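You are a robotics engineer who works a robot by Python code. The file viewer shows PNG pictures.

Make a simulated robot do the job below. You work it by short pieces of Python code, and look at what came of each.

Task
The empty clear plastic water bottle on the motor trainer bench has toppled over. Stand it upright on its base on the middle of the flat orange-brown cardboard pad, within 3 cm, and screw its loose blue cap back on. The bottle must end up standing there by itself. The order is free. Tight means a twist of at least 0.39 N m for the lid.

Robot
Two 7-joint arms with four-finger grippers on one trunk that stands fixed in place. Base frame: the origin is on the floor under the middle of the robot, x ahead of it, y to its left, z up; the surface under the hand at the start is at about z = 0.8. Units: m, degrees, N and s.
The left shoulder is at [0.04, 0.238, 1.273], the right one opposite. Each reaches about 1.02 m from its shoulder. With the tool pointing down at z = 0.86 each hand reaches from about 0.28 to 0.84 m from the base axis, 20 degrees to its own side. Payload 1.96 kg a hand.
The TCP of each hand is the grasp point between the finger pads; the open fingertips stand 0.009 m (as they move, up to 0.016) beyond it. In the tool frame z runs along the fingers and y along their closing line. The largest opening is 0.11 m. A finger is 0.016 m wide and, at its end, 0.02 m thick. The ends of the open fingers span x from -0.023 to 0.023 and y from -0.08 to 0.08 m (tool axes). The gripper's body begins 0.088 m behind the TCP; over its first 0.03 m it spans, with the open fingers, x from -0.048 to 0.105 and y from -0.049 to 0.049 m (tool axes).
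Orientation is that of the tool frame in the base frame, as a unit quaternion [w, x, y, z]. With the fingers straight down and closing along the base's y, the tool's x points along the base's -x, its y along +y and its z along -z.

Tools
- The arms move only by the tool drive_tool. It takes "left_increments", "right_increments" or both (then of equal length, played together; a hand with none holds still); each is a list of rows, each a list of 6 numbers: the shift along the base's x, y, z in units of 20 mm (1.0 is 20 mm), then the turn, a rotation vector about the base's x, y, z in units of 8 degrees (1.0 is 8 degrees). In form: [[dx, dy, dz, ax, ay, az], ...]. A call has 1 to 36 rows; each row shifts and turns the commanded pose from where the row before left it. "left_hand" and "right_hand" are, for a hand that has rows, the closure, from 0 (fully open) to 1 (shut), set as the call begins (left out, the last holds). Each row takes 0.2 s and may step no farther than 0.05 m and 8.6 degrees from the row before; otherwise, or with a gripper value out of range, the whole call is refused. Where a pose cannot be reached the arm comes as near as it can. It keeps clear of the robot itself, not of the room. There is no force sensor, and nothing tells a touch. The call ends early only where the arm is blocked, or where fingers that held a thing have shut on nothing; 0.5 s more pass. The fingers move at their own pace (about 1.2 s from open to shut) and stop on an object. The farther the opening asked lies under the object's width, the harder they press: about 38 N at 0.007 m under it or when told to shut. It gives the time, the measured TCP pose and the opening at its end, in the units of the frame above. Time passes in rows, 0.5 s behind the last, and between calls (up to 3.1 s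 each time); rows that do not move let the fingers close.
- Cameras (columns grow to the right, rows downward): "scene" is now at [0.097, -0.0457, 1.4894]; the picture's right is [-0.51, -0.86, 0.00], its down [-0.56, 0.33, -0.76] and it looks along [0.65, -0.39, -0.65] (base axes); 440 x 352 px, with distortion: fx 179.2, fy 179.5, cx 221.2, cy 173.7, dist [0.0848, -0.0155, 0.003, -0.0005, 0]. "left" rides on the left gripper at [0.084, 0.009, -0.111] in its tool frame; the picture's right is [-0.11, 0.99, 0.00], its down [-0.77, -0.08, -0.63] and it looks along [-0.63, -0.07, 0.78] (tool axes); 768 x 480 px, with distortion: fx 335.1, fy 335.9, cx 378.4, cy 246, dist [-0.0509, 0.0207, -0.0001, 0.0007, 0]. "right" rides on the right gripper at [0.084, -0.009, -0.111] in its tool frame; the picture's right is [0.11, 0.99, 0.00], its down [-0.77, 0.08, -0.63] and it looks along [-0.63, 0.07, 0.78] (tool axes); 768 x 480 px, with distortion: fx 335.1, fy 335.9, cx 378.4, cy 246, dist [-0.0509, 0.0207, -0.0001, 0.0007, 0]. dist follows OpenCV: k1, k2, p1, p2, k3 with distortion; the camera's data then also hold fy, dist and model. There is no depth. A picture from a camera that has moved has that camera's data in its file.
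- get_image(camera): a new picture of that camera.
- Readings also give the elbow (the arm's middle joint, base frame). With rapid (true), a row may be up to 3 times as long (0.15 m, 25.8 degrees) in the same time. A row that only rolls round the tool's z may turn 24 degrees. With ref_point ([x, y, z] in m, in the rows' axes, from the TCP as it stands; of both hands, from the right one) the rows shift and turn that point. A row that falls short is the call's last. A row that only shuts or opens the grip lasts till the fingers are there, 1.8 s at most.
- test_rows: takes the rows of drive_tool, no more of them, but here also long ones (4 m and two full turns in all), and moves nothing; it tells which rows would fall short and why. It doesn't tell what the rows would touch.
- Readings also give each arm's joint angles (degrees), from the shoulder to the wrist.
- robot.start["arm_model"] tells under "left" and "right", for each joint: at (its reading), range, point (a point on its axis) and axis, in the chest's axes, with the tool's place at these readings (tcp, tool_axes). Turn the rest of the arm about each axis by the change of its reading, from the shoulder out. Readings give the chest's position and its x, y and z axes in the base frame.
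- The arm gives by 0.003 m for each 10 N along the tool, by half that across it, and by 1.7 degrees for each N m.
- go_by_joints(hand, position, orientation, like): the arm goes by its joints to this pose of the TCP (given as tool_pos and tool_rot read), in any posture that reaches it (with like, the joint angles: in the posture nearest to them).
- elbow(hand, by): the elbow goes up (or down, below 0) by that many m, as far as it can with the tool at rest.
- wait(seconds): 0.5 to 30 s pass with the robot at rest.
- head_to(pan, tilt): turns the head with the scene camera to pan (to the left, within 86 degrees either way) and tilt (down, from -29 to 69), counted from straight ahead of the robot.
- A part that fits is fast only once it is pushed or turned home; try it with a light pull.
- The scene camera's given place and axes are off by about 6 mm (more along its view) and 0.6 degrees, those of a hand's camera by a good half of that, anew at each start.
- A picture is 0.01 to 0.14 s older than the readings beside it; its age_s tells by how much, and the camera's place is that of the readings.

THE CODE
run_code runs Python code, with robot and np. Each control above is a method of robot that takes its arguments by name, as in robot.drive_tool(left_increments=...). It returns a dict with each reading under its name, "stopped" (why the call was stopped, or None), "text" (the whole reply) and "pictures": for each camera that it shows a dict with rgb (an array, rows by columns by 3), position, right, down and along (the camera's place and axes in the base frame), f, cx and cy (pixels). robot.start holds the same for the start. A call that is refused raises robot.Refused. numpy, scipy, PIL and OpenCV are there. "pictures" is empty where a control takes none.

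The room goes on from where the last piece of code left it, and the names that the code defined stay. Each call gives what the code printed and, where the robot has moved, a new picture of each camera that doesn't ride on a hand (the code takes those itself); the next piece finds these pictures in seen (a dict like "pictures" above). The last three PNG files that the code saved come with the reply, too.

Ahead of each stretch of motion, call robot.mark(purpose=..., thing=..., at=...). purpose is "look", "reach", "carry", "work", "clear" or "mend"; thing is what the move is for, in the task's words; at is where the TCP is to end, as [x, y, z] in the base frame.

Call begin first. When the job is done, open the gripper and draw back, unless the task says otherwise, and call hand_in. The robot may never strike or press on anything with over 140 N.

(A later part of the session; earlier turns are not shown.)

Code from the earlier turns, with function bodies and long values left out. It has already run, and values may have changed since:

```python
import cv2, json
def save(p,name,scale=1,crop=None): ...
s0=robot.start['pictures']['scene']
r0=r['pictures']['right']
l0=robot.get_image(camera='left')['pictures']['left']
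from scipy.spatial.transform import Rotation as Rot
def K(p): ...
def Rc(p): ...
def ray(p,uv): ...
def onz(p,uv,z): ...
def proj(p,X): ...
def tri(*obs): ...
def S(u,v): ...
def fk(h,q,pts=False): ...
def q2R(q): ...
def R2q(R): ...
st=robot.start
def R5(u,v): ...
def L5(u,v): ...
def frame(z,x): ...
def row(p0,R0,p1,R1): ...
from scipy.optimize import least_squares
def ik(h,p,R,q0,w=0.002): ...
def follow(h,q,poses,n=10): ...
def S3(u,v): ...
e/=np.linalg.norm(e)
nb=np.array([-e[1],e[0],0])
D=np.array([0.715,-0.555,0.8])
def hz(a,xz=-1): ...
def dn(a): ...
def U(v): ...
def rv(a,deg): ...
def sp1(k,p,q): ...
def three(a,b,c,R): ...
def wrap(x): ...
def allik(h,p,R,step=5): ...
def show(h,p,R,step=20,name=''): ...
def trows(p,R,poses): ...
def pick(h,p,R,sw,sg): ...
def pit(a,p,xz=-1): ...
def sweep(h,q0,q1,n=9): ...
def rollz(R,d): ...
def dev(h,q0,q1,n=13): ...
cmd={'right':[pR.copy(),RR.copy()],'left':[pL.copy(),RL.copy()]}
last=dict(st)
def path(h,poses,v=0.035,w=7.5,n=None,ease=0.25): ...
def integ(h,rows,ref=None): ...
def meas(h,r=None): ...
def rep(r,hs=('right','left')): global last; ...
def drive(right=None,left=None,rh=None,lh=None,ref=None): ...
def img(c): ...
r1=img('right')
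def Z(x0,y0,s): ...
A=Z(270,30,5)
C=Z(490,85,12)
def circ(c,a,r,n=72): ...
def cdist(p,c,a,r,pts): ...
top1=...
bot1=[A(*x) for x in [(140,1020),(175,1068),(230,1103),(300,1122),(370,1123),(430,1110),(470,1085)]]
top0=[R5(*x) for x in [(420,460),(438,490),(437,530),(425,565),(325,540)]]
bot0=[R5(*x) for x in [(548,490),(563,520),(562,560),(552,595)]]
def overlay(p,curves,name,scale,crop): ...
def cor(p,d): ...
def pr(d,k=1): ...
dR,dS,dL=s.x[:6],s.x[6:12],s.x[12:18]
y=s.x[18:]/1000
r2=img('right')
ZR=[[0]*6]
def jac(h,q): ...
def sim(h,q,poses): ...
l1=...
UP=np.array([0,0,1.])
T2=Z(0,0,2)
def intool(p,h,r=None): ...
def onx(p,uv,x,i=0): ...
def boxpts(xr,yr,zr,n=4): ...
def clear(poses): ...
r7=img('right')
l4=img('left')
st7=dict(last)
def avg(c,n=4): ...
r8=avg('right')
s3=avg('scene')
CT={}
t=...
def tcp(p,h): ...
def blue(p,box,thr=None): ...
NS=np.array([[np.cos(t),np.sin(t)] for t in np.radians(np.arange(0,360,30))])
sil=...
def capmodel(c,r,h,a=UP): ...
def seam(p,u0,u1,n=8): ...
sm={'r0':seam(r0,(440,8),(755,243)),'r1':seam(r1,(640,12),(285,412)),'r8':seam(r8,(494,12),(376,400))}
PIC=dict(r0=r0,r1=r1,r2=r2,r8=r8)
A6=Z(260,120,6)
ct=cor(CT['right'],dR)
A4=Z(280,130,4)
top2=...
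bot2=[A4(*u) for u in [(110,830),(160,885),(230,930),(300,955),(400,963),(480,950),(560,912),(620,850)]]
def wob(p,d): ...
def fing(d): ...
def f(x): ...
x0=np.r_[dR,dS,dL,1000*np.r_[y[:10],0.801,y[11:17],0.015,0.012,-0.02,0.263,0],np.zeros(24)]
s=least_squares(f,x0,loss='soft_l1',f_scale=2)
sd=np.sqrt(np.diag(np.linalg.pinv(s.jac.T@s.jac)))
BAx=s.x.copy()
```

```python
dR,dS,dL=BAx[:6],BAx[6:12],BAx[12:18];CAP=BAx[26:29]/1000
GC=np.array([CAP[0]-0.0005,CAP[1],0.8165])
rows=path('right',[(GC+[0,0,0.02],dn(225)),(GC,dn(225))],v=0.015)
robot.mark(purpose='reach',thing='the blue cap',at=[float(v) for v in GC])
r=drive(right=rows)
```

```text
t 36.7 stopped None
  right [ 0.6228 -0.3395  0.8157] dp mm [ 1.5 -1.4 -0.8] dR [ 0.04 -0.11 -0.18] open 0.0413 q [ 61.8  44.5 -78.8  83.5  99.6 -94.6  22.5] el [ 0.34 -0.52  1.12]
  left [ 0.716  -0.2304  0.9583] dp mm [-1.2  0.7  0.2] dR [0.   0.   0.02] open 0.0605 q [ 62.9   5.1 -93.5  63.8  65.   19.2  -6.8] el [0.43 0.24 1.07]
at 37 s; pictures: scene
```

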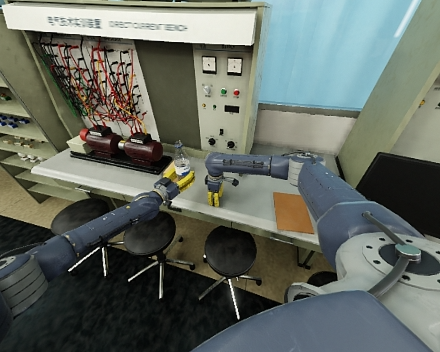

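```python
r9=avg('right');print(tcp(r9,'right'))
def tl(p,h='right'):
    q=cor(CT[h],dR if h=='right' else dL);q['rgb']=p['rgb'];return q
sl=(blue(r9,(325,160,440,270))@NS.T).max(0);EZ=np.array([0,0,1.])
s=least_squares(lambda x:(proj(tl(r9),capmodel(x/1000,0.0151,0.0124,-EZ))@NS.T).max(0)-sl,[0,0,16.]);print(s.x,s.fun.round(1))
print(fing(dR))
ct=tl(r9)
for a_,b_,xx in [(A6(340,272),A6(1222,360),.022),(A6(342,650),A6(1098,718),-.008),(A6(395,370),A6(1133,440),.015),(A6(388,725),A6(1043,785),-.015)]: print(onx(ct,a_,xx),onx(ct,b_,xx))
p9,R9=tcp(r9,'right');print('pred',R9.T@(CAP-p9))
overlay(tl(r9),[circ(s.x/1000,EZ,0.0151),circ(s.x/1000-EZ*0.0124,EZ,0.014)],'a.png',6,(260,130,520,290))
```

```text
(array([ 0.6217, -0.3382,  0.8163]), array([[-0.7091, -0.7051,  0.0009],
       [-0.7051,  0.7091,  0.0002],
       [-0.0008, -0.0005, -1.    ]]))
[ 0.5354  0.6265 18.3601] [ 0.6  0.6 -0.1 -0.5 -0.8 -0.   1.2 -0.1 -0.2 -0.4 -0.1 -0.3]
[np.float64(0.09990430976001066), np.float64(-0.10658315174117655), np.float64(-0.32909018477589486), np.float64(0.8342889660964018), np.float64(0.9713638731028047), np.float64(0.22059084921437805), np.float64(-0.692527371614739), np.float64(0.03540659200525804), np.float64(0.3682361842849207), np.float64(0.017688410021639487), np.float64(-0.029143685213957327), np.float64(-0.4946297425679766)]
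[ 0.022  -0.0286  0.0126] [0.022  0.0294 0.0124]
[-0.008  -0.0287  0.0126] [-0.008   0.0278  0.0122]
[ 0.015  -0.0251  0.0132] [0.015  0.0251 0.0133]
[-0.015  -0.0253  0.013 ] [-0.015   0.0251  0.0124]
pred [-0.0001 -0.      0.0178]
at 37 s; pictures: a.png
```

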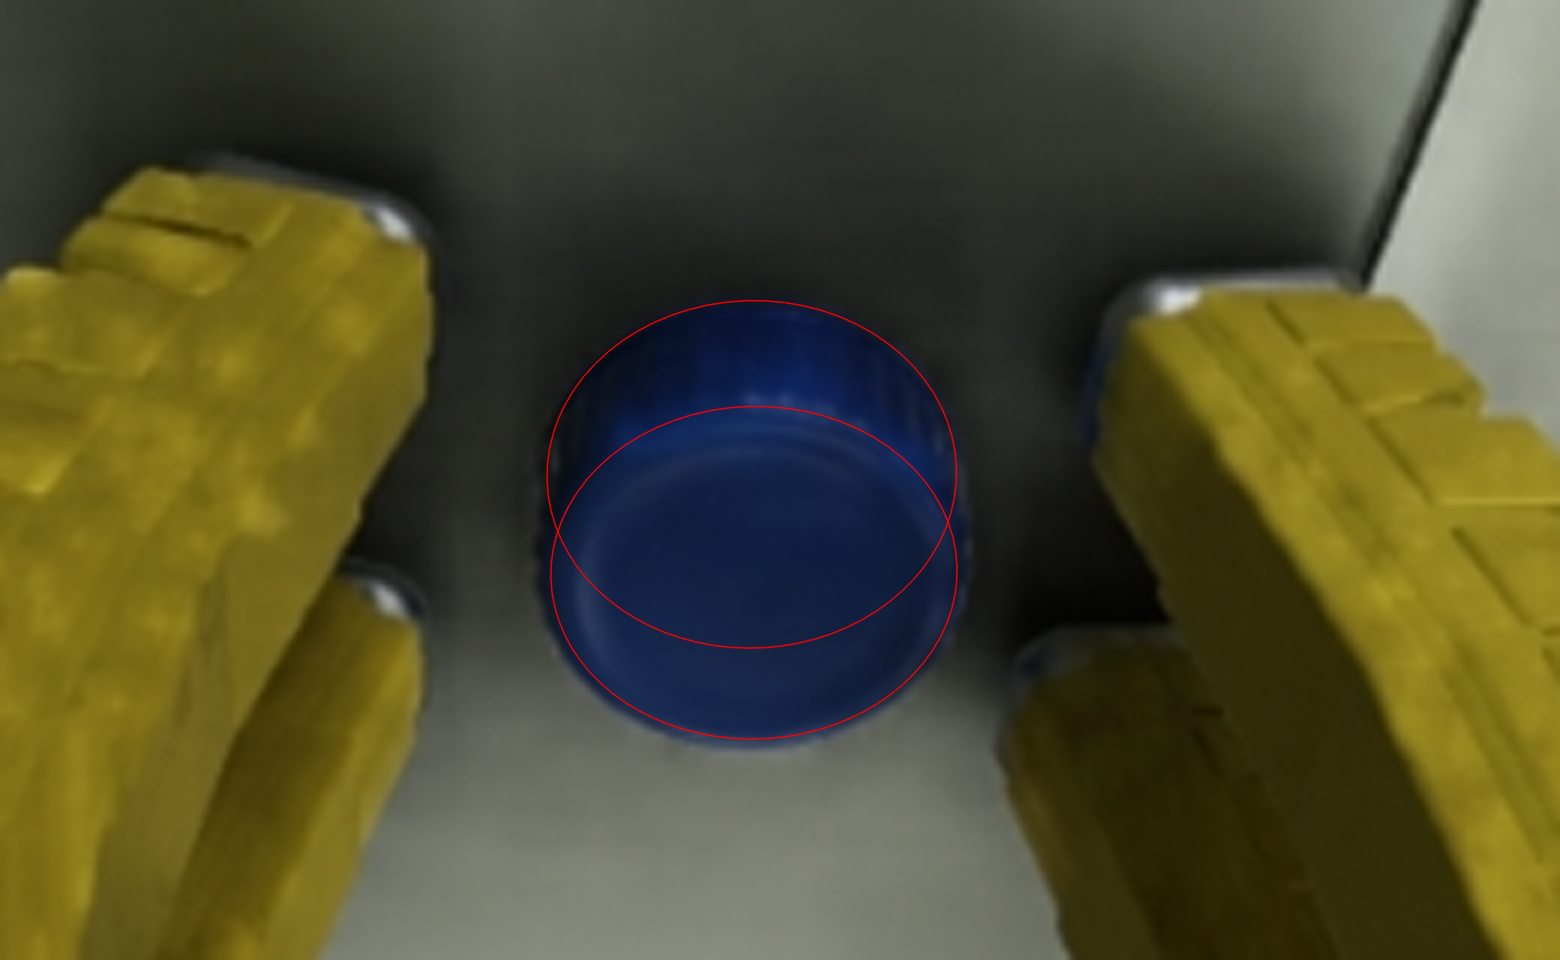

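```python
B6=Z(260,130,6)
for a_,b_,xx in [(B6(390,222),B6(1178,298),.022),(B6(387,598),B6(1060,655),-.008),(B6(215,160),B6(1345,272),.022)]: print(onx(ct,a_,xx),onx(ct,b_,xx))
r=drive(right=ZR,rh=0.88)
```

```text
[ 0.022  -0.0253  0.0118] [0.022  0.0263 0.0121]
[-0.008  -0.0253  0.012 ] [-0.008   0.0249  0.0122]
[ 0.022  -0.0378  0.0185] [0.022  0.0393 0.0187]
t 38.5 stopped None
  right [ 0.6216 -0.3387  0.8143] dp mm [ 0.3 -0.6 -2.2] dR [ 0.04 -0.11 -0.18] open 0.0184 q [ 61.8  44.5 -78.8  83.7  99.5 -94.5  22.6] el [ 0.34 -0.52  1.12]
  left [ 0.716  -0.2305  0.9583] dp mm [-1.2  0.6  0.2] dR [-0.07  0.04 -0.05] open 0.0605 q [ 63.    5.1 -93.5  63.8  65.   19.2  -6.8] el [0.43 0.24 1.07]
at 39 s; pictures: scene
```

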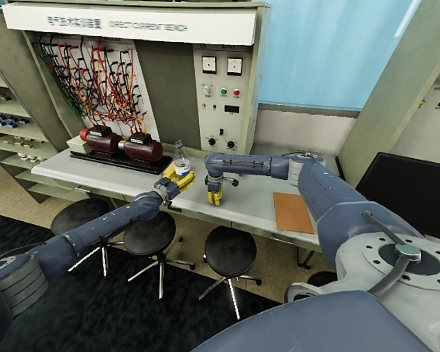

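```python
r10=avg('right');print(tcp(r10,'right'))
overlay(tl(r10),[circ(s.x/1000,EZ,0.0151),circ(s.x/1000-EZ*0.0124,EZ,0.014)],'a.png',6,(260,130,520,290))
```

```text
(array([ 0.6215, -0.3384,  0.8162]), array([[-0.7086, -0.7056, -0.    ],
       [-0.7056,  0.7086,  0.0013],
       [-0.0009,  0.0009, -1.    ]]))
at 39 s; pictures: a.png
```

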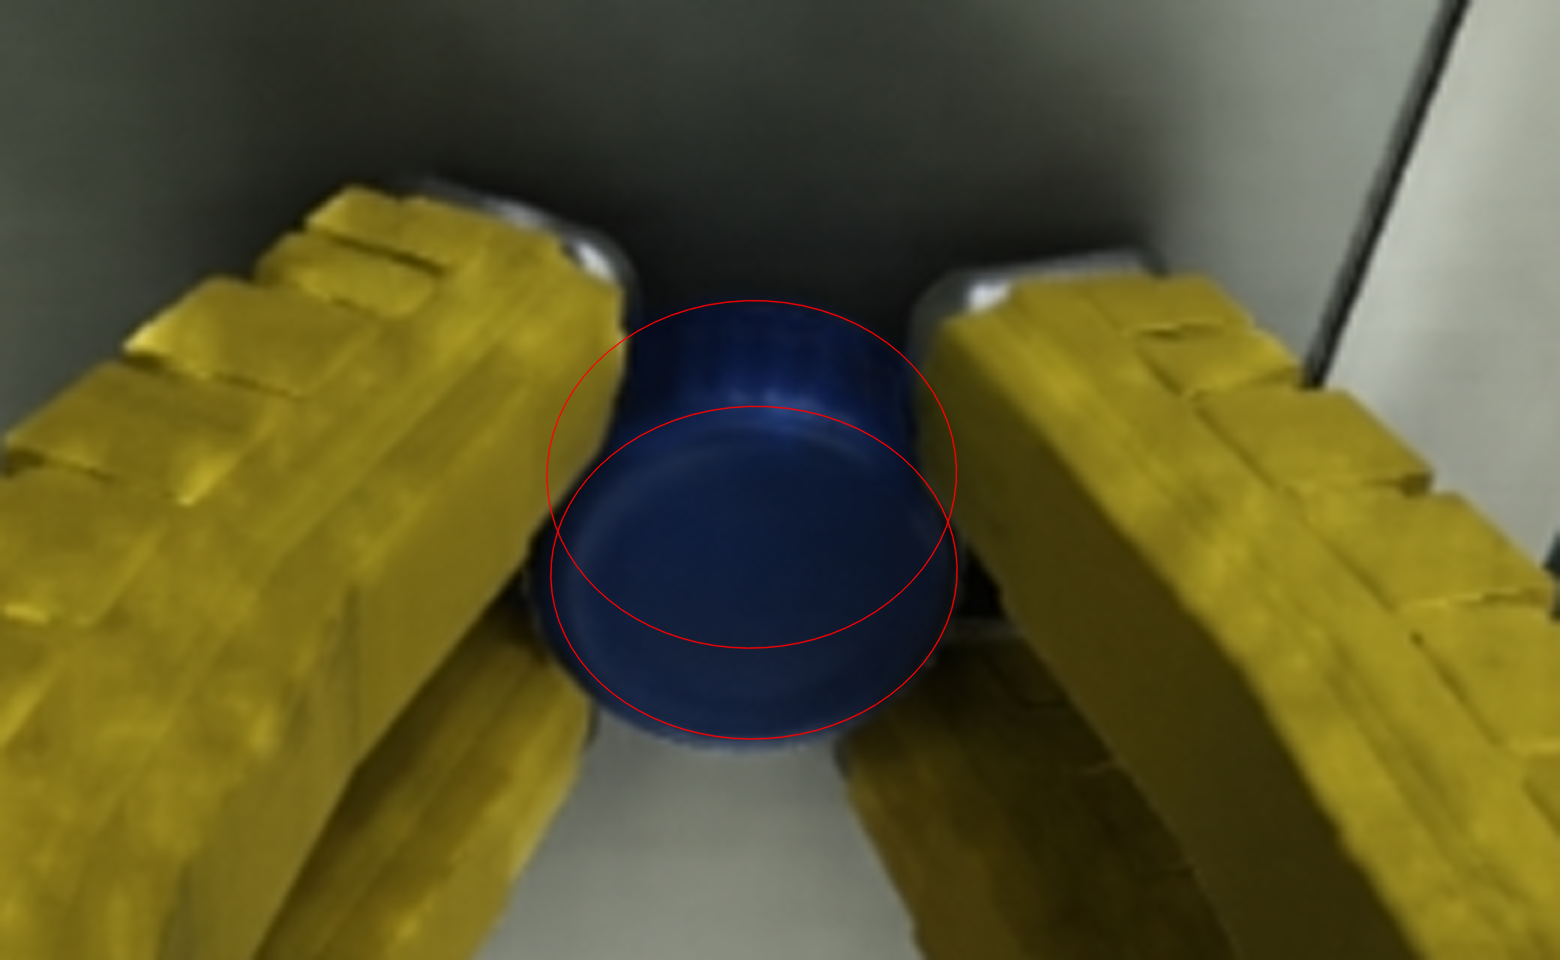

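```python
save(r7,'a.png',8,(325,155,450,280));save(r7,'b.png',12,(365,0,450,60));save(l4,'c.png',6,(305,230,490,465))
```

```text
at 39 s; pictures: a.png, b.png, c.png
```

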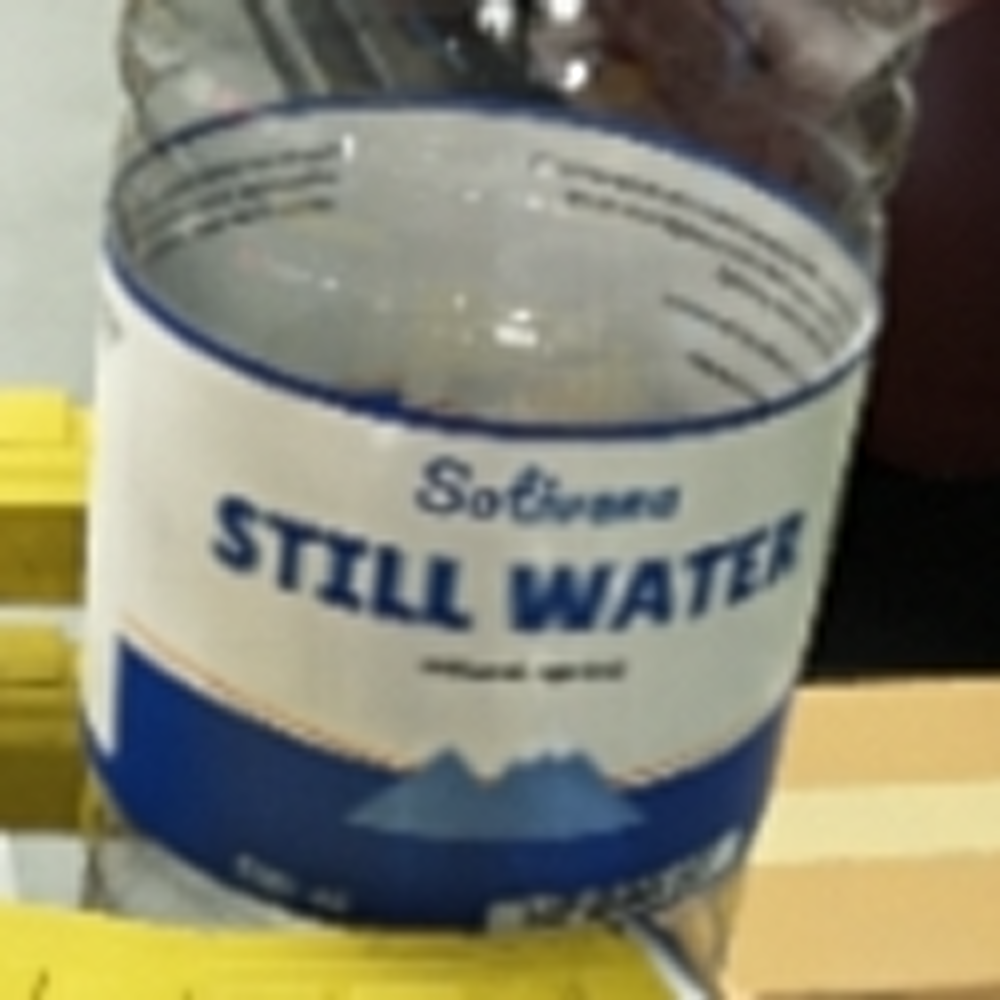

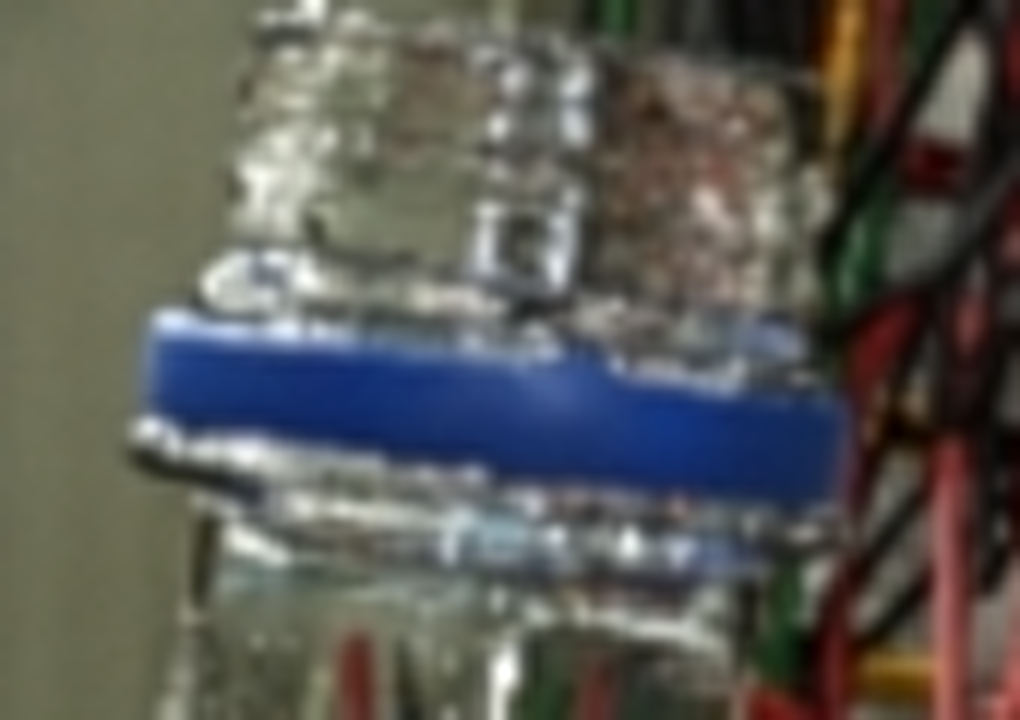

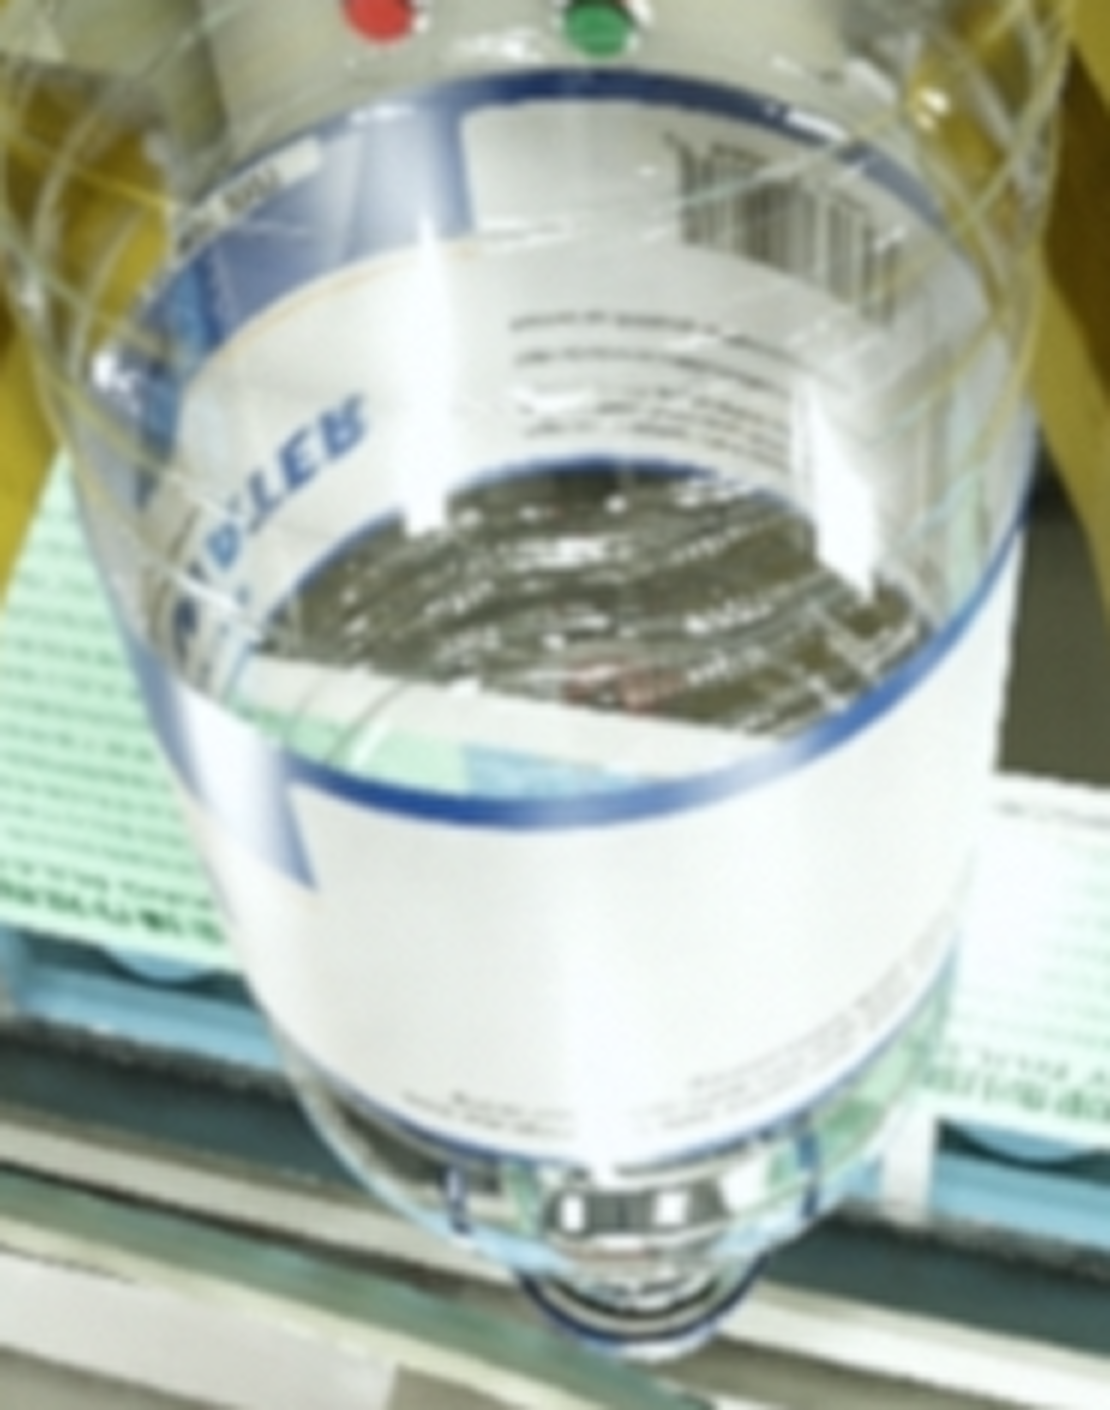

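```python
A8=Z(325,155,8);B12=Z(365,0,12);C6=Z(305,230,6)
top7=[A8(*u) for u in [(107,220),(135,283),(200,336),(300,383),(450,417),(600,425),(720,411),(820,373),(878,305),(850,233),(760,172),(650,126),(500,97),(350,93),(230,108),(140,152)]]
bot7=[A8(*u) for u in [(92,760),(130,820),(200,872),(280,908),(700,897),(750,855)]]
botl=[C6(*u) for u in [(150,290),(300,137),(440,86),(600,66),(740,92),(900,175),(1005,540),(920,645),(800,733),(650,785),(520,798),(400,787),(300,757),(190,685)]]
topl=[C6(*u) for u in [(290,600),(380,528),(480,485),(600,463),(700,470),(300,1055),(400,1122),(520,1162),(680,1160),(800,1115),(900,1035),(950,965)]]
ringl=[C6(*u) for u in [(520,1280),(560,1325),(630,1347),(700,1335),(750,1297),(778,1258)]]
def f(x,k):
    c=x[:3]/1000;a=U([x[3]/1000,x[4]/1000,1])
    if k=='r':
        p=cor(r7,dR);q=proj(p,circ(c,a,x[5]/1000))
        return np.r_[cdist(p,c-a*0.0857,a,0.0319,top7),cdist(p,c-a*0.1355,a,0.0319,bot7),proj(p,c)[0]-B12(497,412),q[:,0].max()-q[:,0].min()-700/12,proj(p,c+a*x[6]/1000)[0,1]-B12(540,45)[1]]
    p=l4
    return np.r_[cdist(p,c-a*0.0857,a,0.0319,topl),cdist(p,c-a*0.1355,a,0.0319,botl),cdist(p,c+a*0.002,a,0.0151,ringl)]
sr=least_squares(f,[714,-224,1115,0,0,15,14],args=('r',));print(sr.x,sr.fun.round(1))
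sl_=least_squares(f,[714,-224,1115,0,0],args=('l',));print(sl_.x,sl_.fun.round(1))
M=sr.x[:3]/1000+UP*sr.x[6]/1000
HV=M+[0,0,0.018+0.03]-0.02*dn(58)[:,0]
rows=path('right',[(GC+[0,0,0.04],dn(228)),(GC+[0.0,0.0,0.20],dn(295)),([0.655,-0.295,1.15],dn(10)),(HV,dn(58))],w=8.3)
ps=integ('right',rows);print(len(rows),clear(ps)[:,0].round(3),clear(ps).min(0),max(p[2] for p,_ in ps))
print(robot.test_rows(right_increments=rows+trows(HV,dn(58),[(M+[0,0,0.01],dn(58)),(M+[0,0,0.01],dn(-100)),(M+[0,0,0.01],dn(-260))]))['text'])
```

```text
[ 710.4512 -222.8855 1116.47     -7.8848   -7.1364   15.3795   13.5596] [ 0.   0.2  0.4  0.6  0.3  0.  -0.2 -0.5  0.   0.  -0.5 -0.2 -0.3 -0.4
  0.2  0.2  0.2 -0.1 -0.7 -1.   0.1  0.5 -0.4  0.4 -0.  -0. ]
[ 714.7278 -215.1957 1110.4931    9.7957   -7.4247] [-1.7 -1.3 -1.1 -1.9 -2.5 -1.   0.1  0.2  0.1  0.1 -0.  -0.4  3.6  0.2
  0.3 -0.4  0.5  1.3 -0.3  0.8  0.2  0.1 -0.1 -0.4 -0.6  0.2 -1.1 -1.1
 -0.2 -0.2 -0.5 -1.7]
27 [0.057 0.058 0.059 0.057 0.053 0.047 0.045 0.047 0.051 0.044 0.039 0.037
 0.036 0.034 0.031 0.027 0.025 0.027 0.028 0.031 0.035 0.03  0.028 0.029
 0.03  0.031 0.032] [0.0254 0.8119 0.1041] 1.1780295463679804
every row is in reach
at 39 s; pictures: scene
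```

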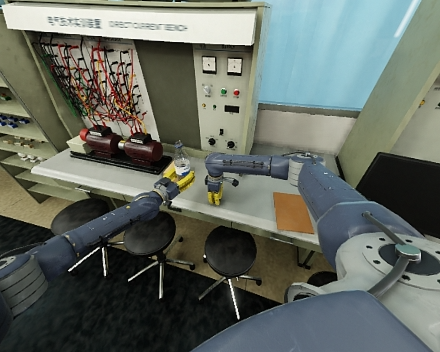

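```python
X,er=tri((l1,T2(695,518)),(cor(s0,dS),S3(757,135)));print('header corner',X,er,(X-D)@nb)
HV=M+[0,0,0.018+0.022]-0.02*dn(58)[:,0]
rows=path('right',[(GC+[0,0,0.04],dn(228)),(GC+[-0.003,-0.003,0.20],dn(290)),([0.648,-0.303,1.148],dn(5)),(HV,dn(58))],w=8.3)
ps=integ('right',rows);print(len(rows),clear(ps).min(0))
t=robot.test_rows(right_increments=rows)['text'];print(t)
if (X-D)@nb<0.125 and t=='every row is in reach':
    robot.mark(purpose='carry',thing='the blue cap',at=[float(v) for v in HV])
    r=drive(right=rows)
```

```text
header corner [ 0.7361 -0.5602  1.4151] [array([-2.9924, -1.8287]), array([-1.9141, -1.6976])] -0.018350236612395692
27 [0.024  0.8119 0.1041]
every row is in reach
t 44.4 stopped None
  right [ 0.6998 -0.2408  1.1703] dp mm [-0.1 -1.   0.3] dR [-0.11  0.2  -0.26] open 0.0178 q [  89.6   30.   -68.5   73.5  139.6 -143.1 -139.3] el [ 0.44 -0.43  1.28]
  left [ 0.716  -0.2305  0.9583] dp mm [-1.2  0.6  0.2] dR [ 0.    0.   -0.21] open 0.0605 q [ 62.9   5.1 -93.5  63.8  64.9  19.1  -6.8] el [0.43 0.24 1.07]
at 44 s; pictures: scene
```

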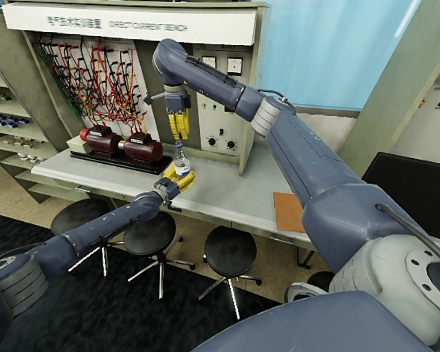

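```python
r11=avg('right');l5=avg('left');print(tcp(r11,'right'),tcp(l5,'left'))
save(r11,'r.png',1.5);save(l5,'l.png',1.5)
rg=sr.x[:3]/1000
overlay(cor(r11,dR),[circ(M,UP,0.0125),circ(rg,UP,0.0153)],'a.png',6,(270,90,510,300))
```

```text
(array([ 0.7006, -0.2403,  1.1709]), array([[ 0.5319,  0.8468, -0.0012],
       [ 0.8468, -0.5319, -0.0031],
       [-0.0033,  0.0006, -1.    ]])) (array([ 0.7169, -0.2318,  0.9595]), array([[-0.0008,  0.8847,  0.4661],
       [-0.0006,  0.4661, -0.8847],
       [-1.    , -0.001 ,  0.0002]]))
at 44 s; pictures: r.png, l.png, a.png
```

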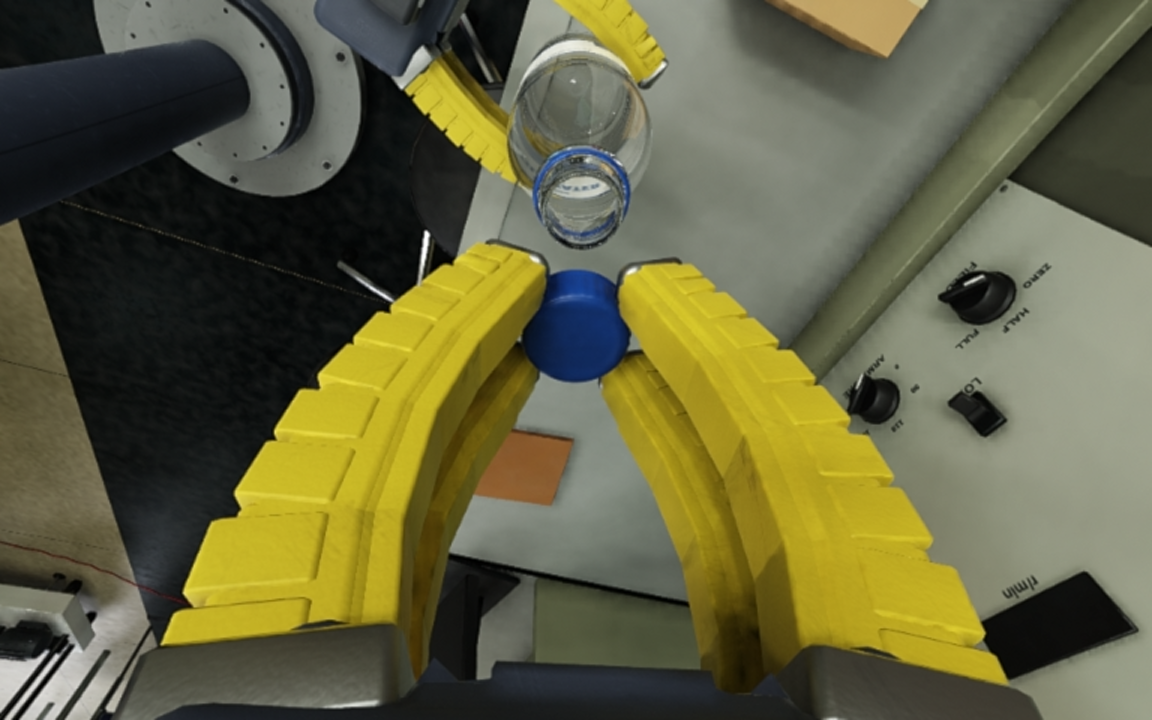

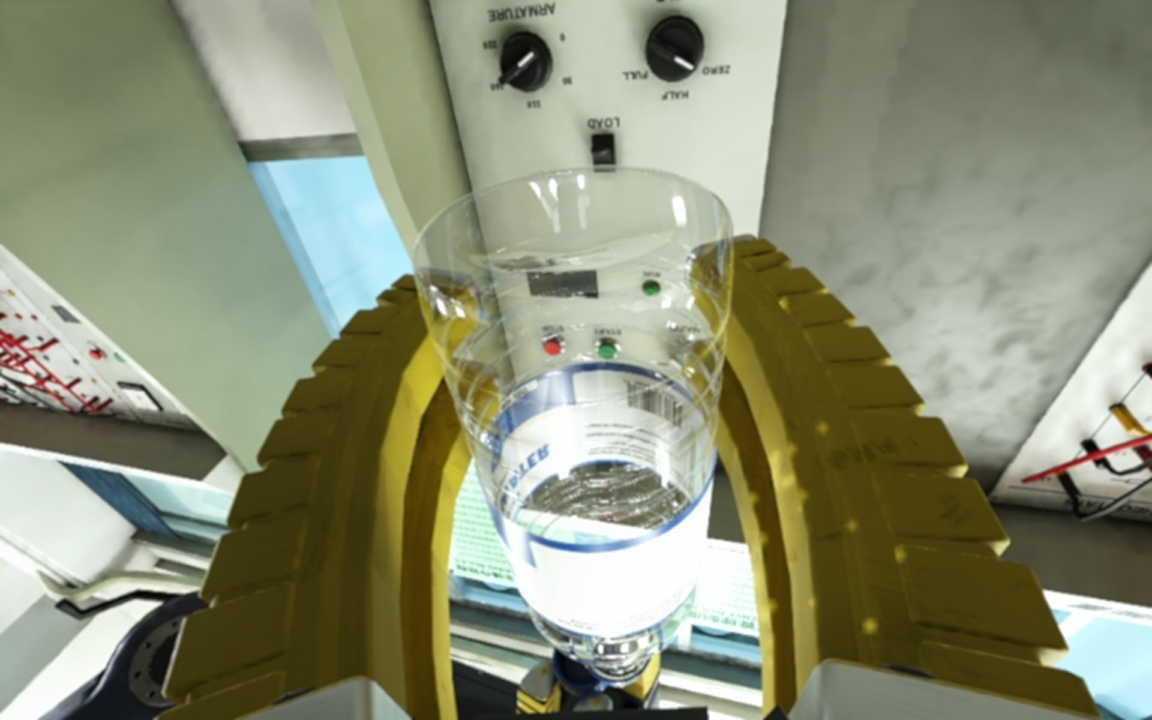

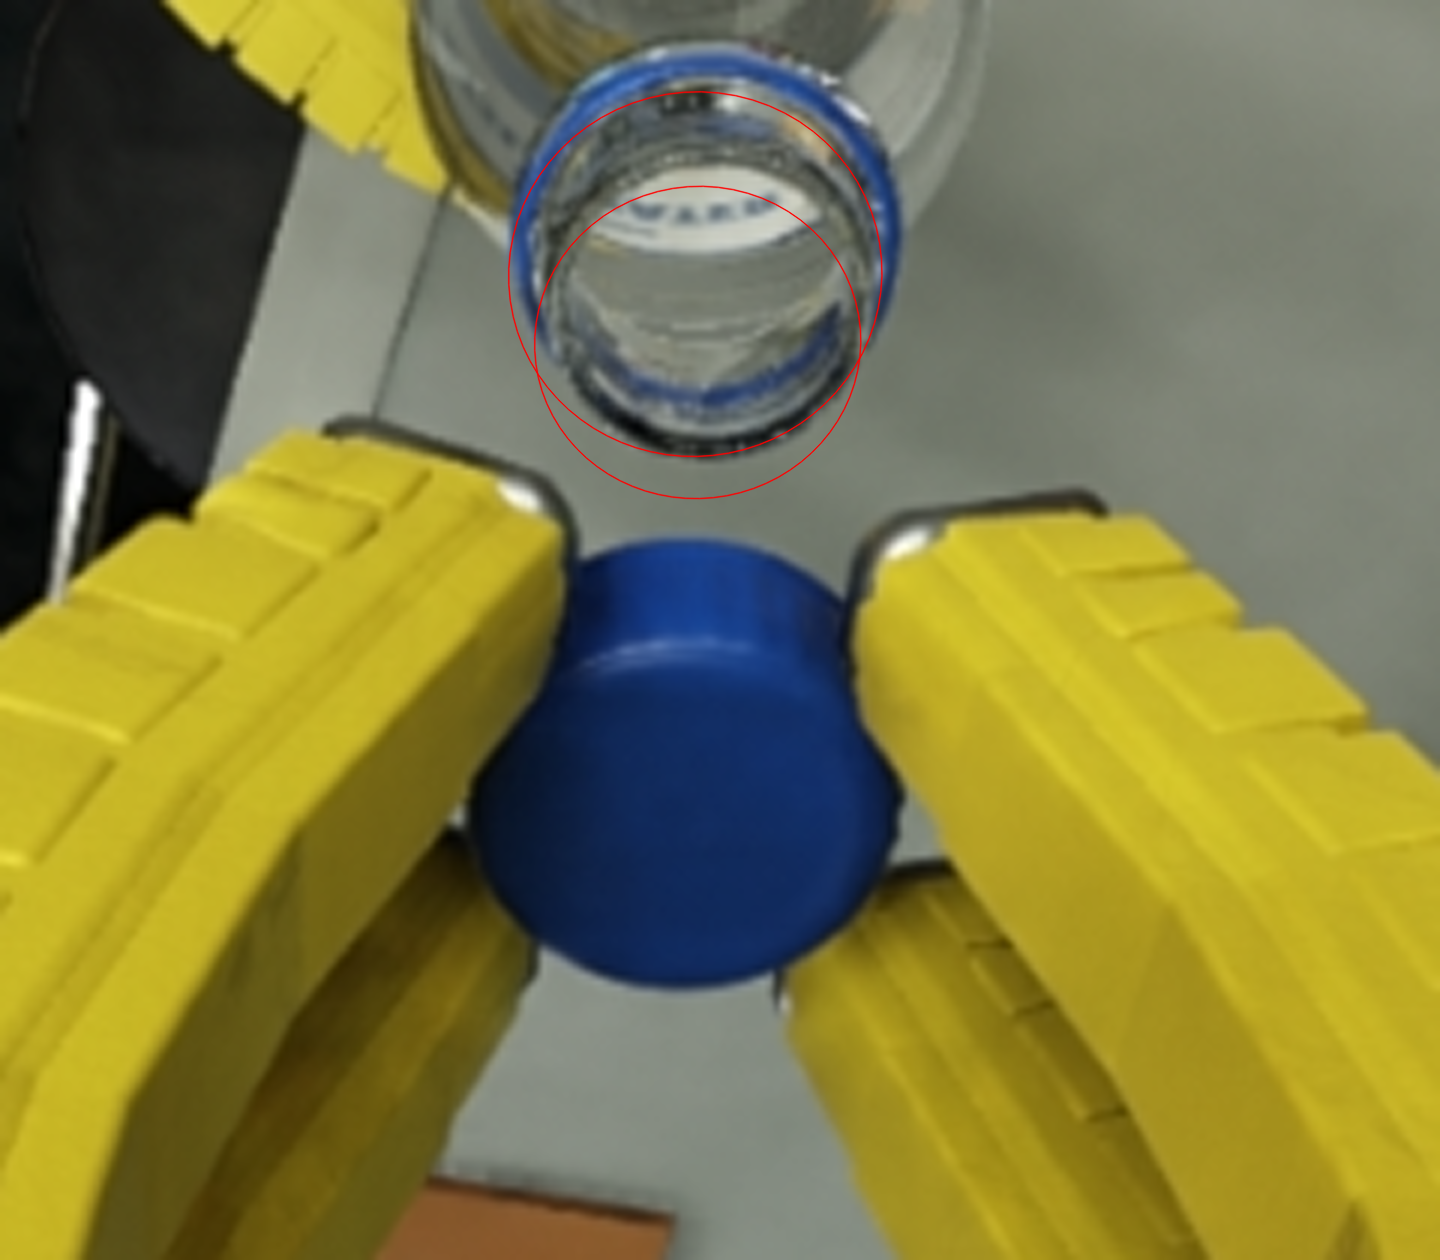

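```python
D6=Z(270,90,6)
mo=[D6(*u) for u in [(548,300),(570,388),(630,443),(705,461),(780,442),(840,390),(869,305),(845,218),(785,162),(710,143),(635,163),(572,220)]]
rgp=[D6(*u) for u in [(512,235),(530,315),(880,335),(902,240)]]
def f(x):
    c=x[:3]/1000;p=cor(r11,dR);q=cor(r7,dR);w=proj(q,circ(c-UP*0.0136,UP,x[4]/1000))
    return np.r_[cdist(p,c,UP,x[3]/1000,mo),cdist(p,c-UP*0.0115,UP,x[4]/1000,rgp),proj(q,c)[0]-B12(535,45),proj(q,c-UP*0.0136)[0]-B12(497,412),np.ptp(w[:,0])-700/12]
s=least_squares(f,[712,-221,1130,12.5,15.3]);print(s.x,s.fun.round(1));M=s.x[:3]/1000
p11,R11=tcp(r11,'right');print('mouth in tool',R11.T@(M-p11))
cp=[D6(*u) for u in [(468,810),(490,890),(550,955),(620,983),(690,990),(770,972),(850,915),(897,820)]]
cb=[D6(*u) for u in [(585,568),(640,544),(690,538),(750,548),(800,570),(835,598)]]
def f(x): return np.r_[cdist(tl(r11),x[:3]/1000-EZ*x[3]/1000,EZ,0.0151,cp),cdist(tl(r11),x[:3]/1000,EZ,0.0151,cb),(x[2]-18)/0.5]
s=least_squares(f,[0,0,18,11.]);print(s.x,s.fun.round(1));CIT=s.x[:3]/1000
overlay(cor(r11,dR),[circ(M,UP,0.0125),circ(M-UP*0.0115,UP,0.0157),circ(M-UP*0.082,UP,0.032),circ(M-UP*0.149,UP,0.032)],'a.png',8,(325,10,450,180))
print(last['text'])
```

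```text
[ 712.6599 -220.664  1129.9866   12.3059   15.5862] [ 0.1  0.3  0.2 -0.1 -0.5 -0.8 -0.7 -0.4  0.2  0.7  0.5  0.5  0.4 -0.6
  0.2 -0.1 -1.7  0.2 -2.3  0.2 -0. ]
mouth in tool [ 0.0231 -0.0002  0.0408]
[ 0.5494 -0.1094 18.0939 11.9702] [ 0.7  0.4 -0.5 -0.4 -0.4  0.   0.9  0.7  1.  -0.1 -0.5 -0.4 -0.3 -0.1
  0.2]
t: 44.4
left_tool_pos: [0.716, -0.2305, 0.9583]
left_tool_rot: [0.605, 0.365, 0.605, -0.365]
left_opening: 0.0605
left_joint angles: [62.9, 5.1, -93.5, 63.8, 64.9, 19.1, -6.8]
left_elbow: [0.434, 0.2446, 1.0696]
right_tool_pos: [0.6998, -0.2408, 1.1703]
right_tool_rot: [0.0, 0.876, 0.483, -0.002]
right_opening: 0.0178
right_joint angles: [89.6, 30.0, -68.5, 73.5, 139.6, -143.1, -139.3]
right_elbow: [0.437, -0.4332, 1.2803]
right joints allow a turn about the tool's z of: [360.0, -40.0]
chest position: [0.0002, -0.001, 1.2735]
chest axes: [[1.0, 0.0, 0.0], [0.0, 1.0, 0.0], [0.0, 0.0, 1.0]]
head pan, tilt: [-30.7, 40.6]
at 44 s; pictures: a.png
```

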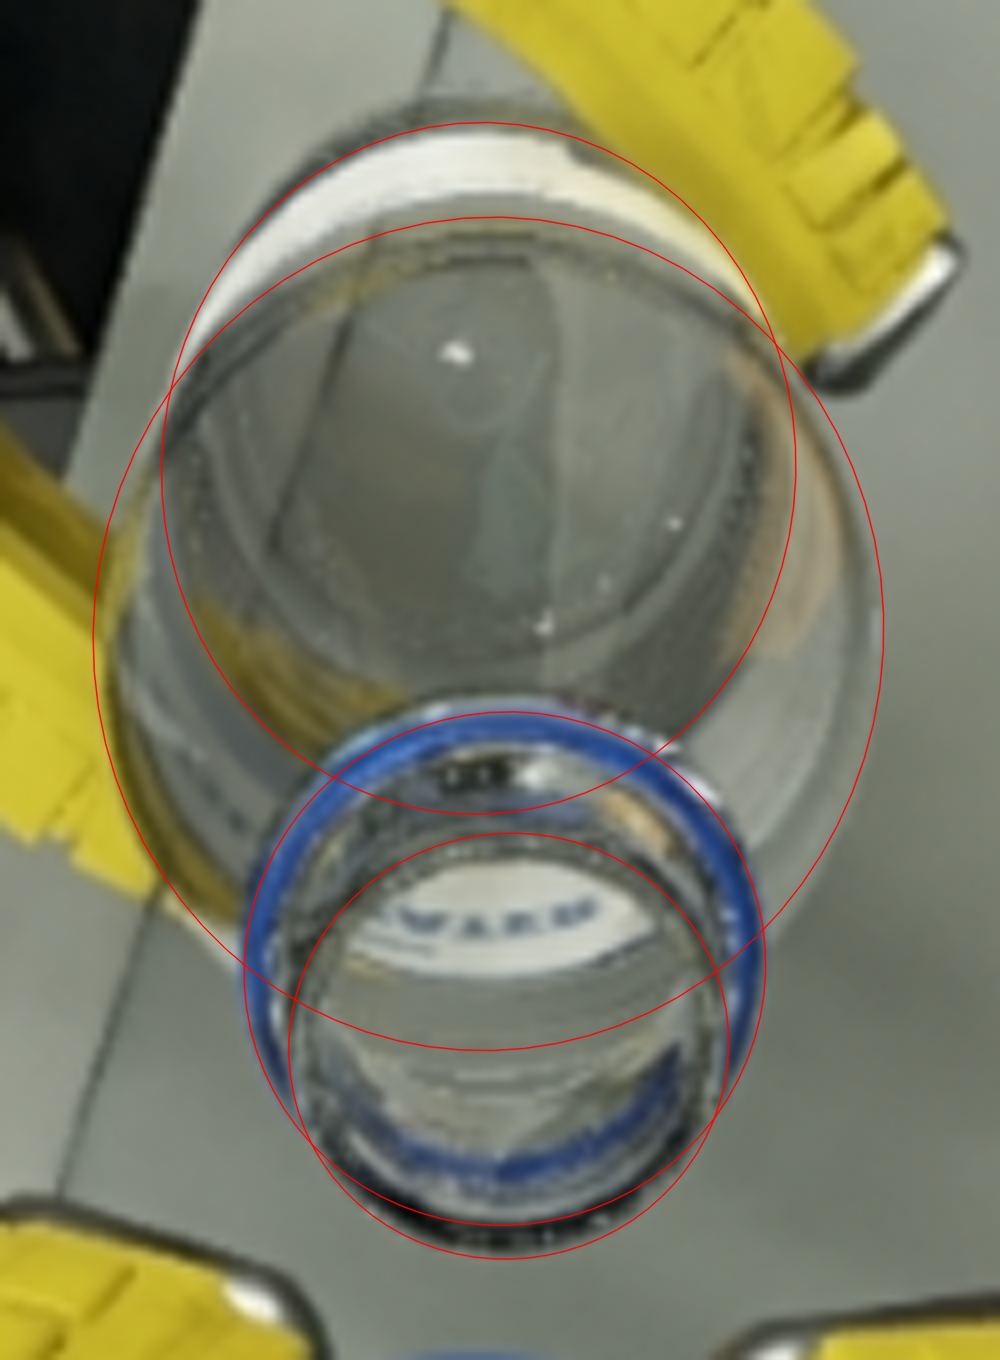

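```python
off=cmd['right'][0]-p11
T1=M+UP*(0.018+0.0015)-dn(78)[:,0]*0.0004+off
rows=path('right',[(T1+[-0.002,-0.003,0.011],dn(73)),(T1,dn(78))],v=0.01)
robot.mark(purpose='carry',thing='the blue cap',at=[float(v) for v in T1])
r=drive(right=rows)
```

```text
t 46.1 stopped None
  right [ 0.7131 -0.222   1.1492] dp mm [ 1.3 -1.4  0.6] dR [-0.27 -0.22 -0.02] open 0.0178 q [  84.8   26.1  -62.    71.2  136.4 -148.  -156.8] el [ 0.45 -0.41  1.25]
  left [ 0.7159 -0.2306  0.9583] dp mm [-1.3  0.5  0.2] dR [ 0.04  0.07 -0.16] open 0.0605 q [ 62.9   5.1 -93.5  63.8  64.9  19.2  -6.8] el [0.43 0.24 1.07]
at 46 s; pictures: scene
```

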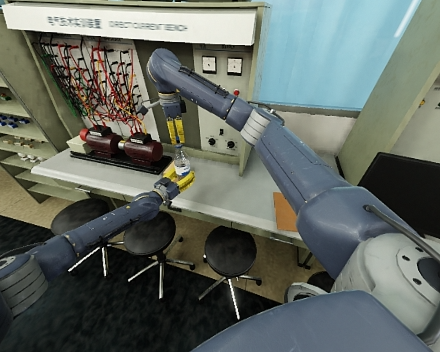

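```python
def look():
    a,b=avg('right',3),avg('left',3);pa,Ra=tcp(a,'right');pb,Rb=tcp(b,'left')
    print('R',pa,'dp',((pa-cmd['right'][0])*1000).round(1),'dR',np.degrees(Rot.from_matrix(Ra@cmd['right'][1].T).as_rotvec()).round(2))
    p0,R0=tcp(l5,'left');print('L dp',((pb-p0)*1000).round(1),'dR',np.degrees(Rot.from_matrix(Rb@R0.T).as_rotvec()).round(2))
    print('mouth in tool',(Ra.T@(M-pa)*1000).round(1))
    overlay(cor(a,dR),[circ(M-UP*0.0115,UP,0.0157),circ(M-UP*0.082,UP,0.032)],'a.png',5,(280,30,490,270));save(b,'b.png',6,(320,330,500,480))
    return a,b
r12,l6=look()
```

```text
R [ 0.7122 -0.2208  1.1489] dp [ 0.3 -0.2  0.3] dR [-0.35 -0.2   0.09]
L dp [-0.1 -0.1  0. ] dR [-0.01 -0.   -0.01]
mouth in tool [ 0.4  0.4 18.9]
at 46 s; pictures: a.png, b.png
```

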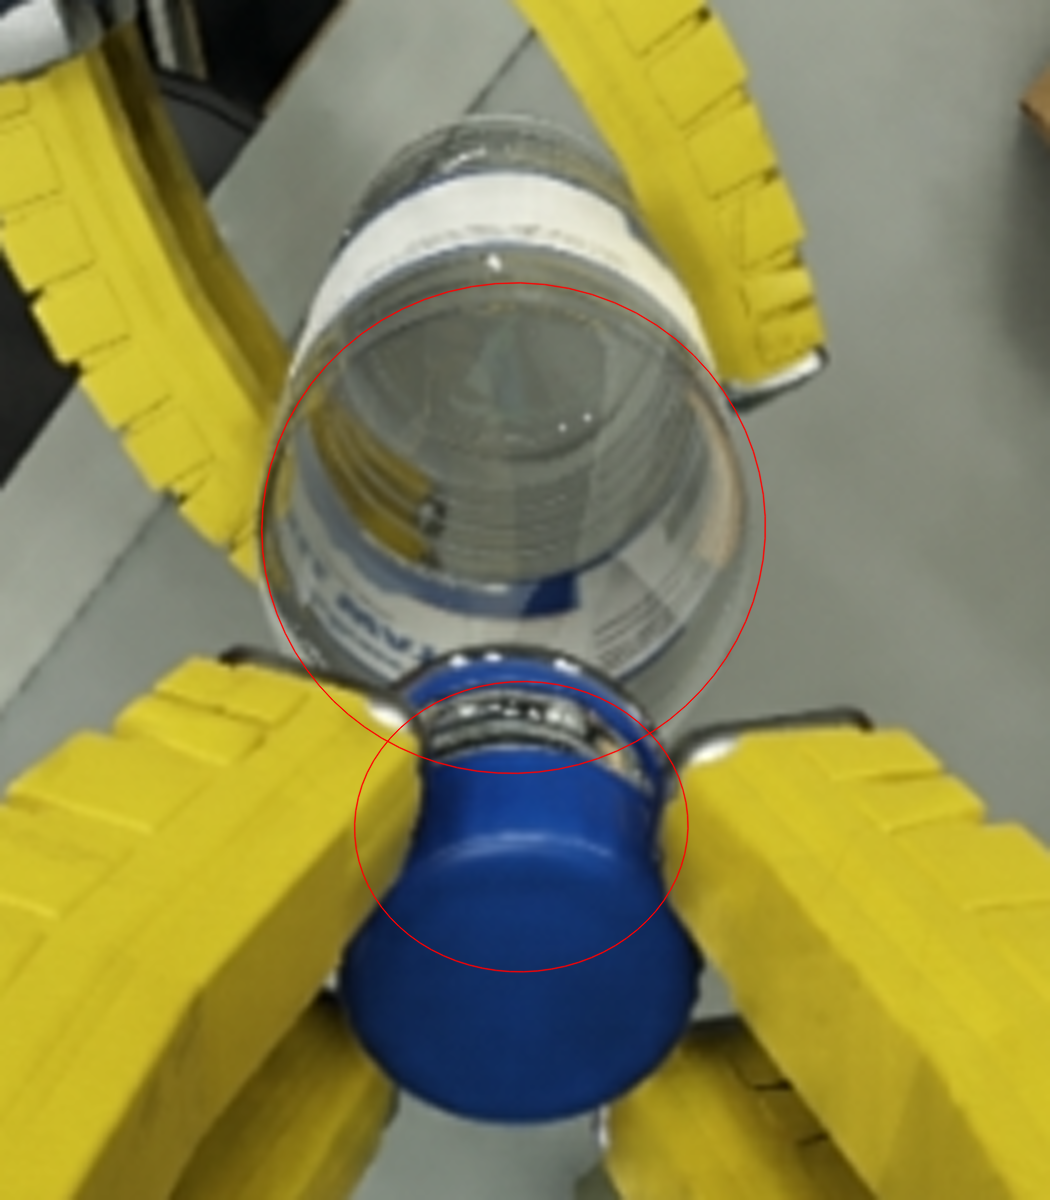

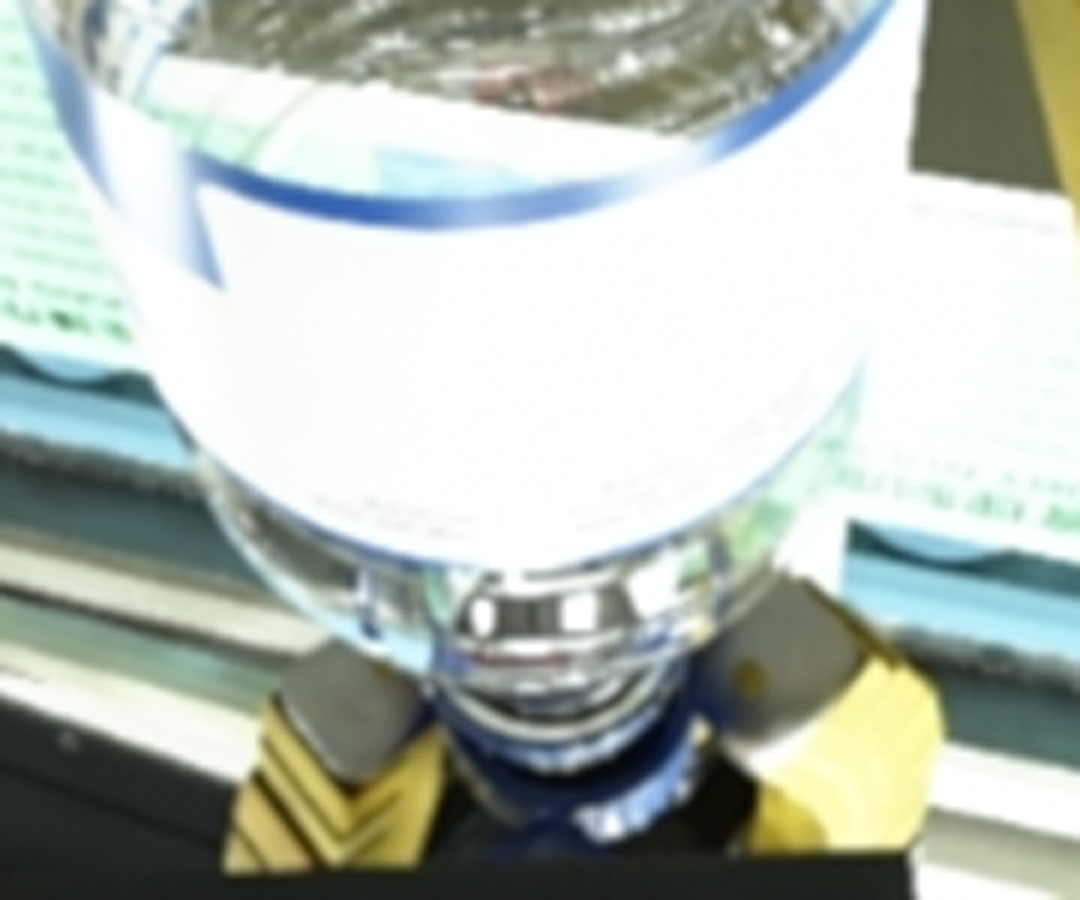

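```python
robot.mark(purpose='carry',thing='the blue cap',at=[float(v) for v in T1-UP*0.009])
r=drive(right=[[0,0,-0.15,0,0,0]]*3)
```

```text
t 47.0 stopped None
  right [ 0.713  -0.2215  1.1384] dp mm [ 1.2 -0.9 -1.2] dR [-0.27 -0.22 -0.09] open 0.0183 q [  83.7   26.2  -61.4   71.6  135.1 -147.4 -157.2] el [ 0.45 -0.41  1.24]
  left [ 0.7171 -0.2333  0.9594] dp mm [-0.1 -2.2  1.3] dR [-0.1   0.15 -0.16] open 0.0605 q [ 63.    5.1 -93.5  63.8  65.   19.1  -6.6] el [0.43 0.24 1.07]
at 47 s; pictures: scene
```

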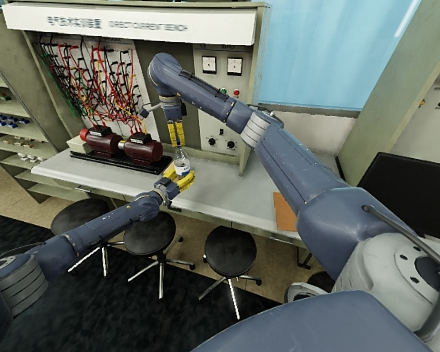

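```python
r13,l7=look()
```

```text
R [ 0.7119 -0.221   1.139 ] dp [ 0.  -0.4 -0.7] dR [-0.25 -0.1  -0.05]
L dp [-1.1 -0.5  1.4] dR [-0.04  0.21  0.02]
mouth in tool [0.5 0.7 9. ]
at 47 s; pictures: a.png, b.png
```

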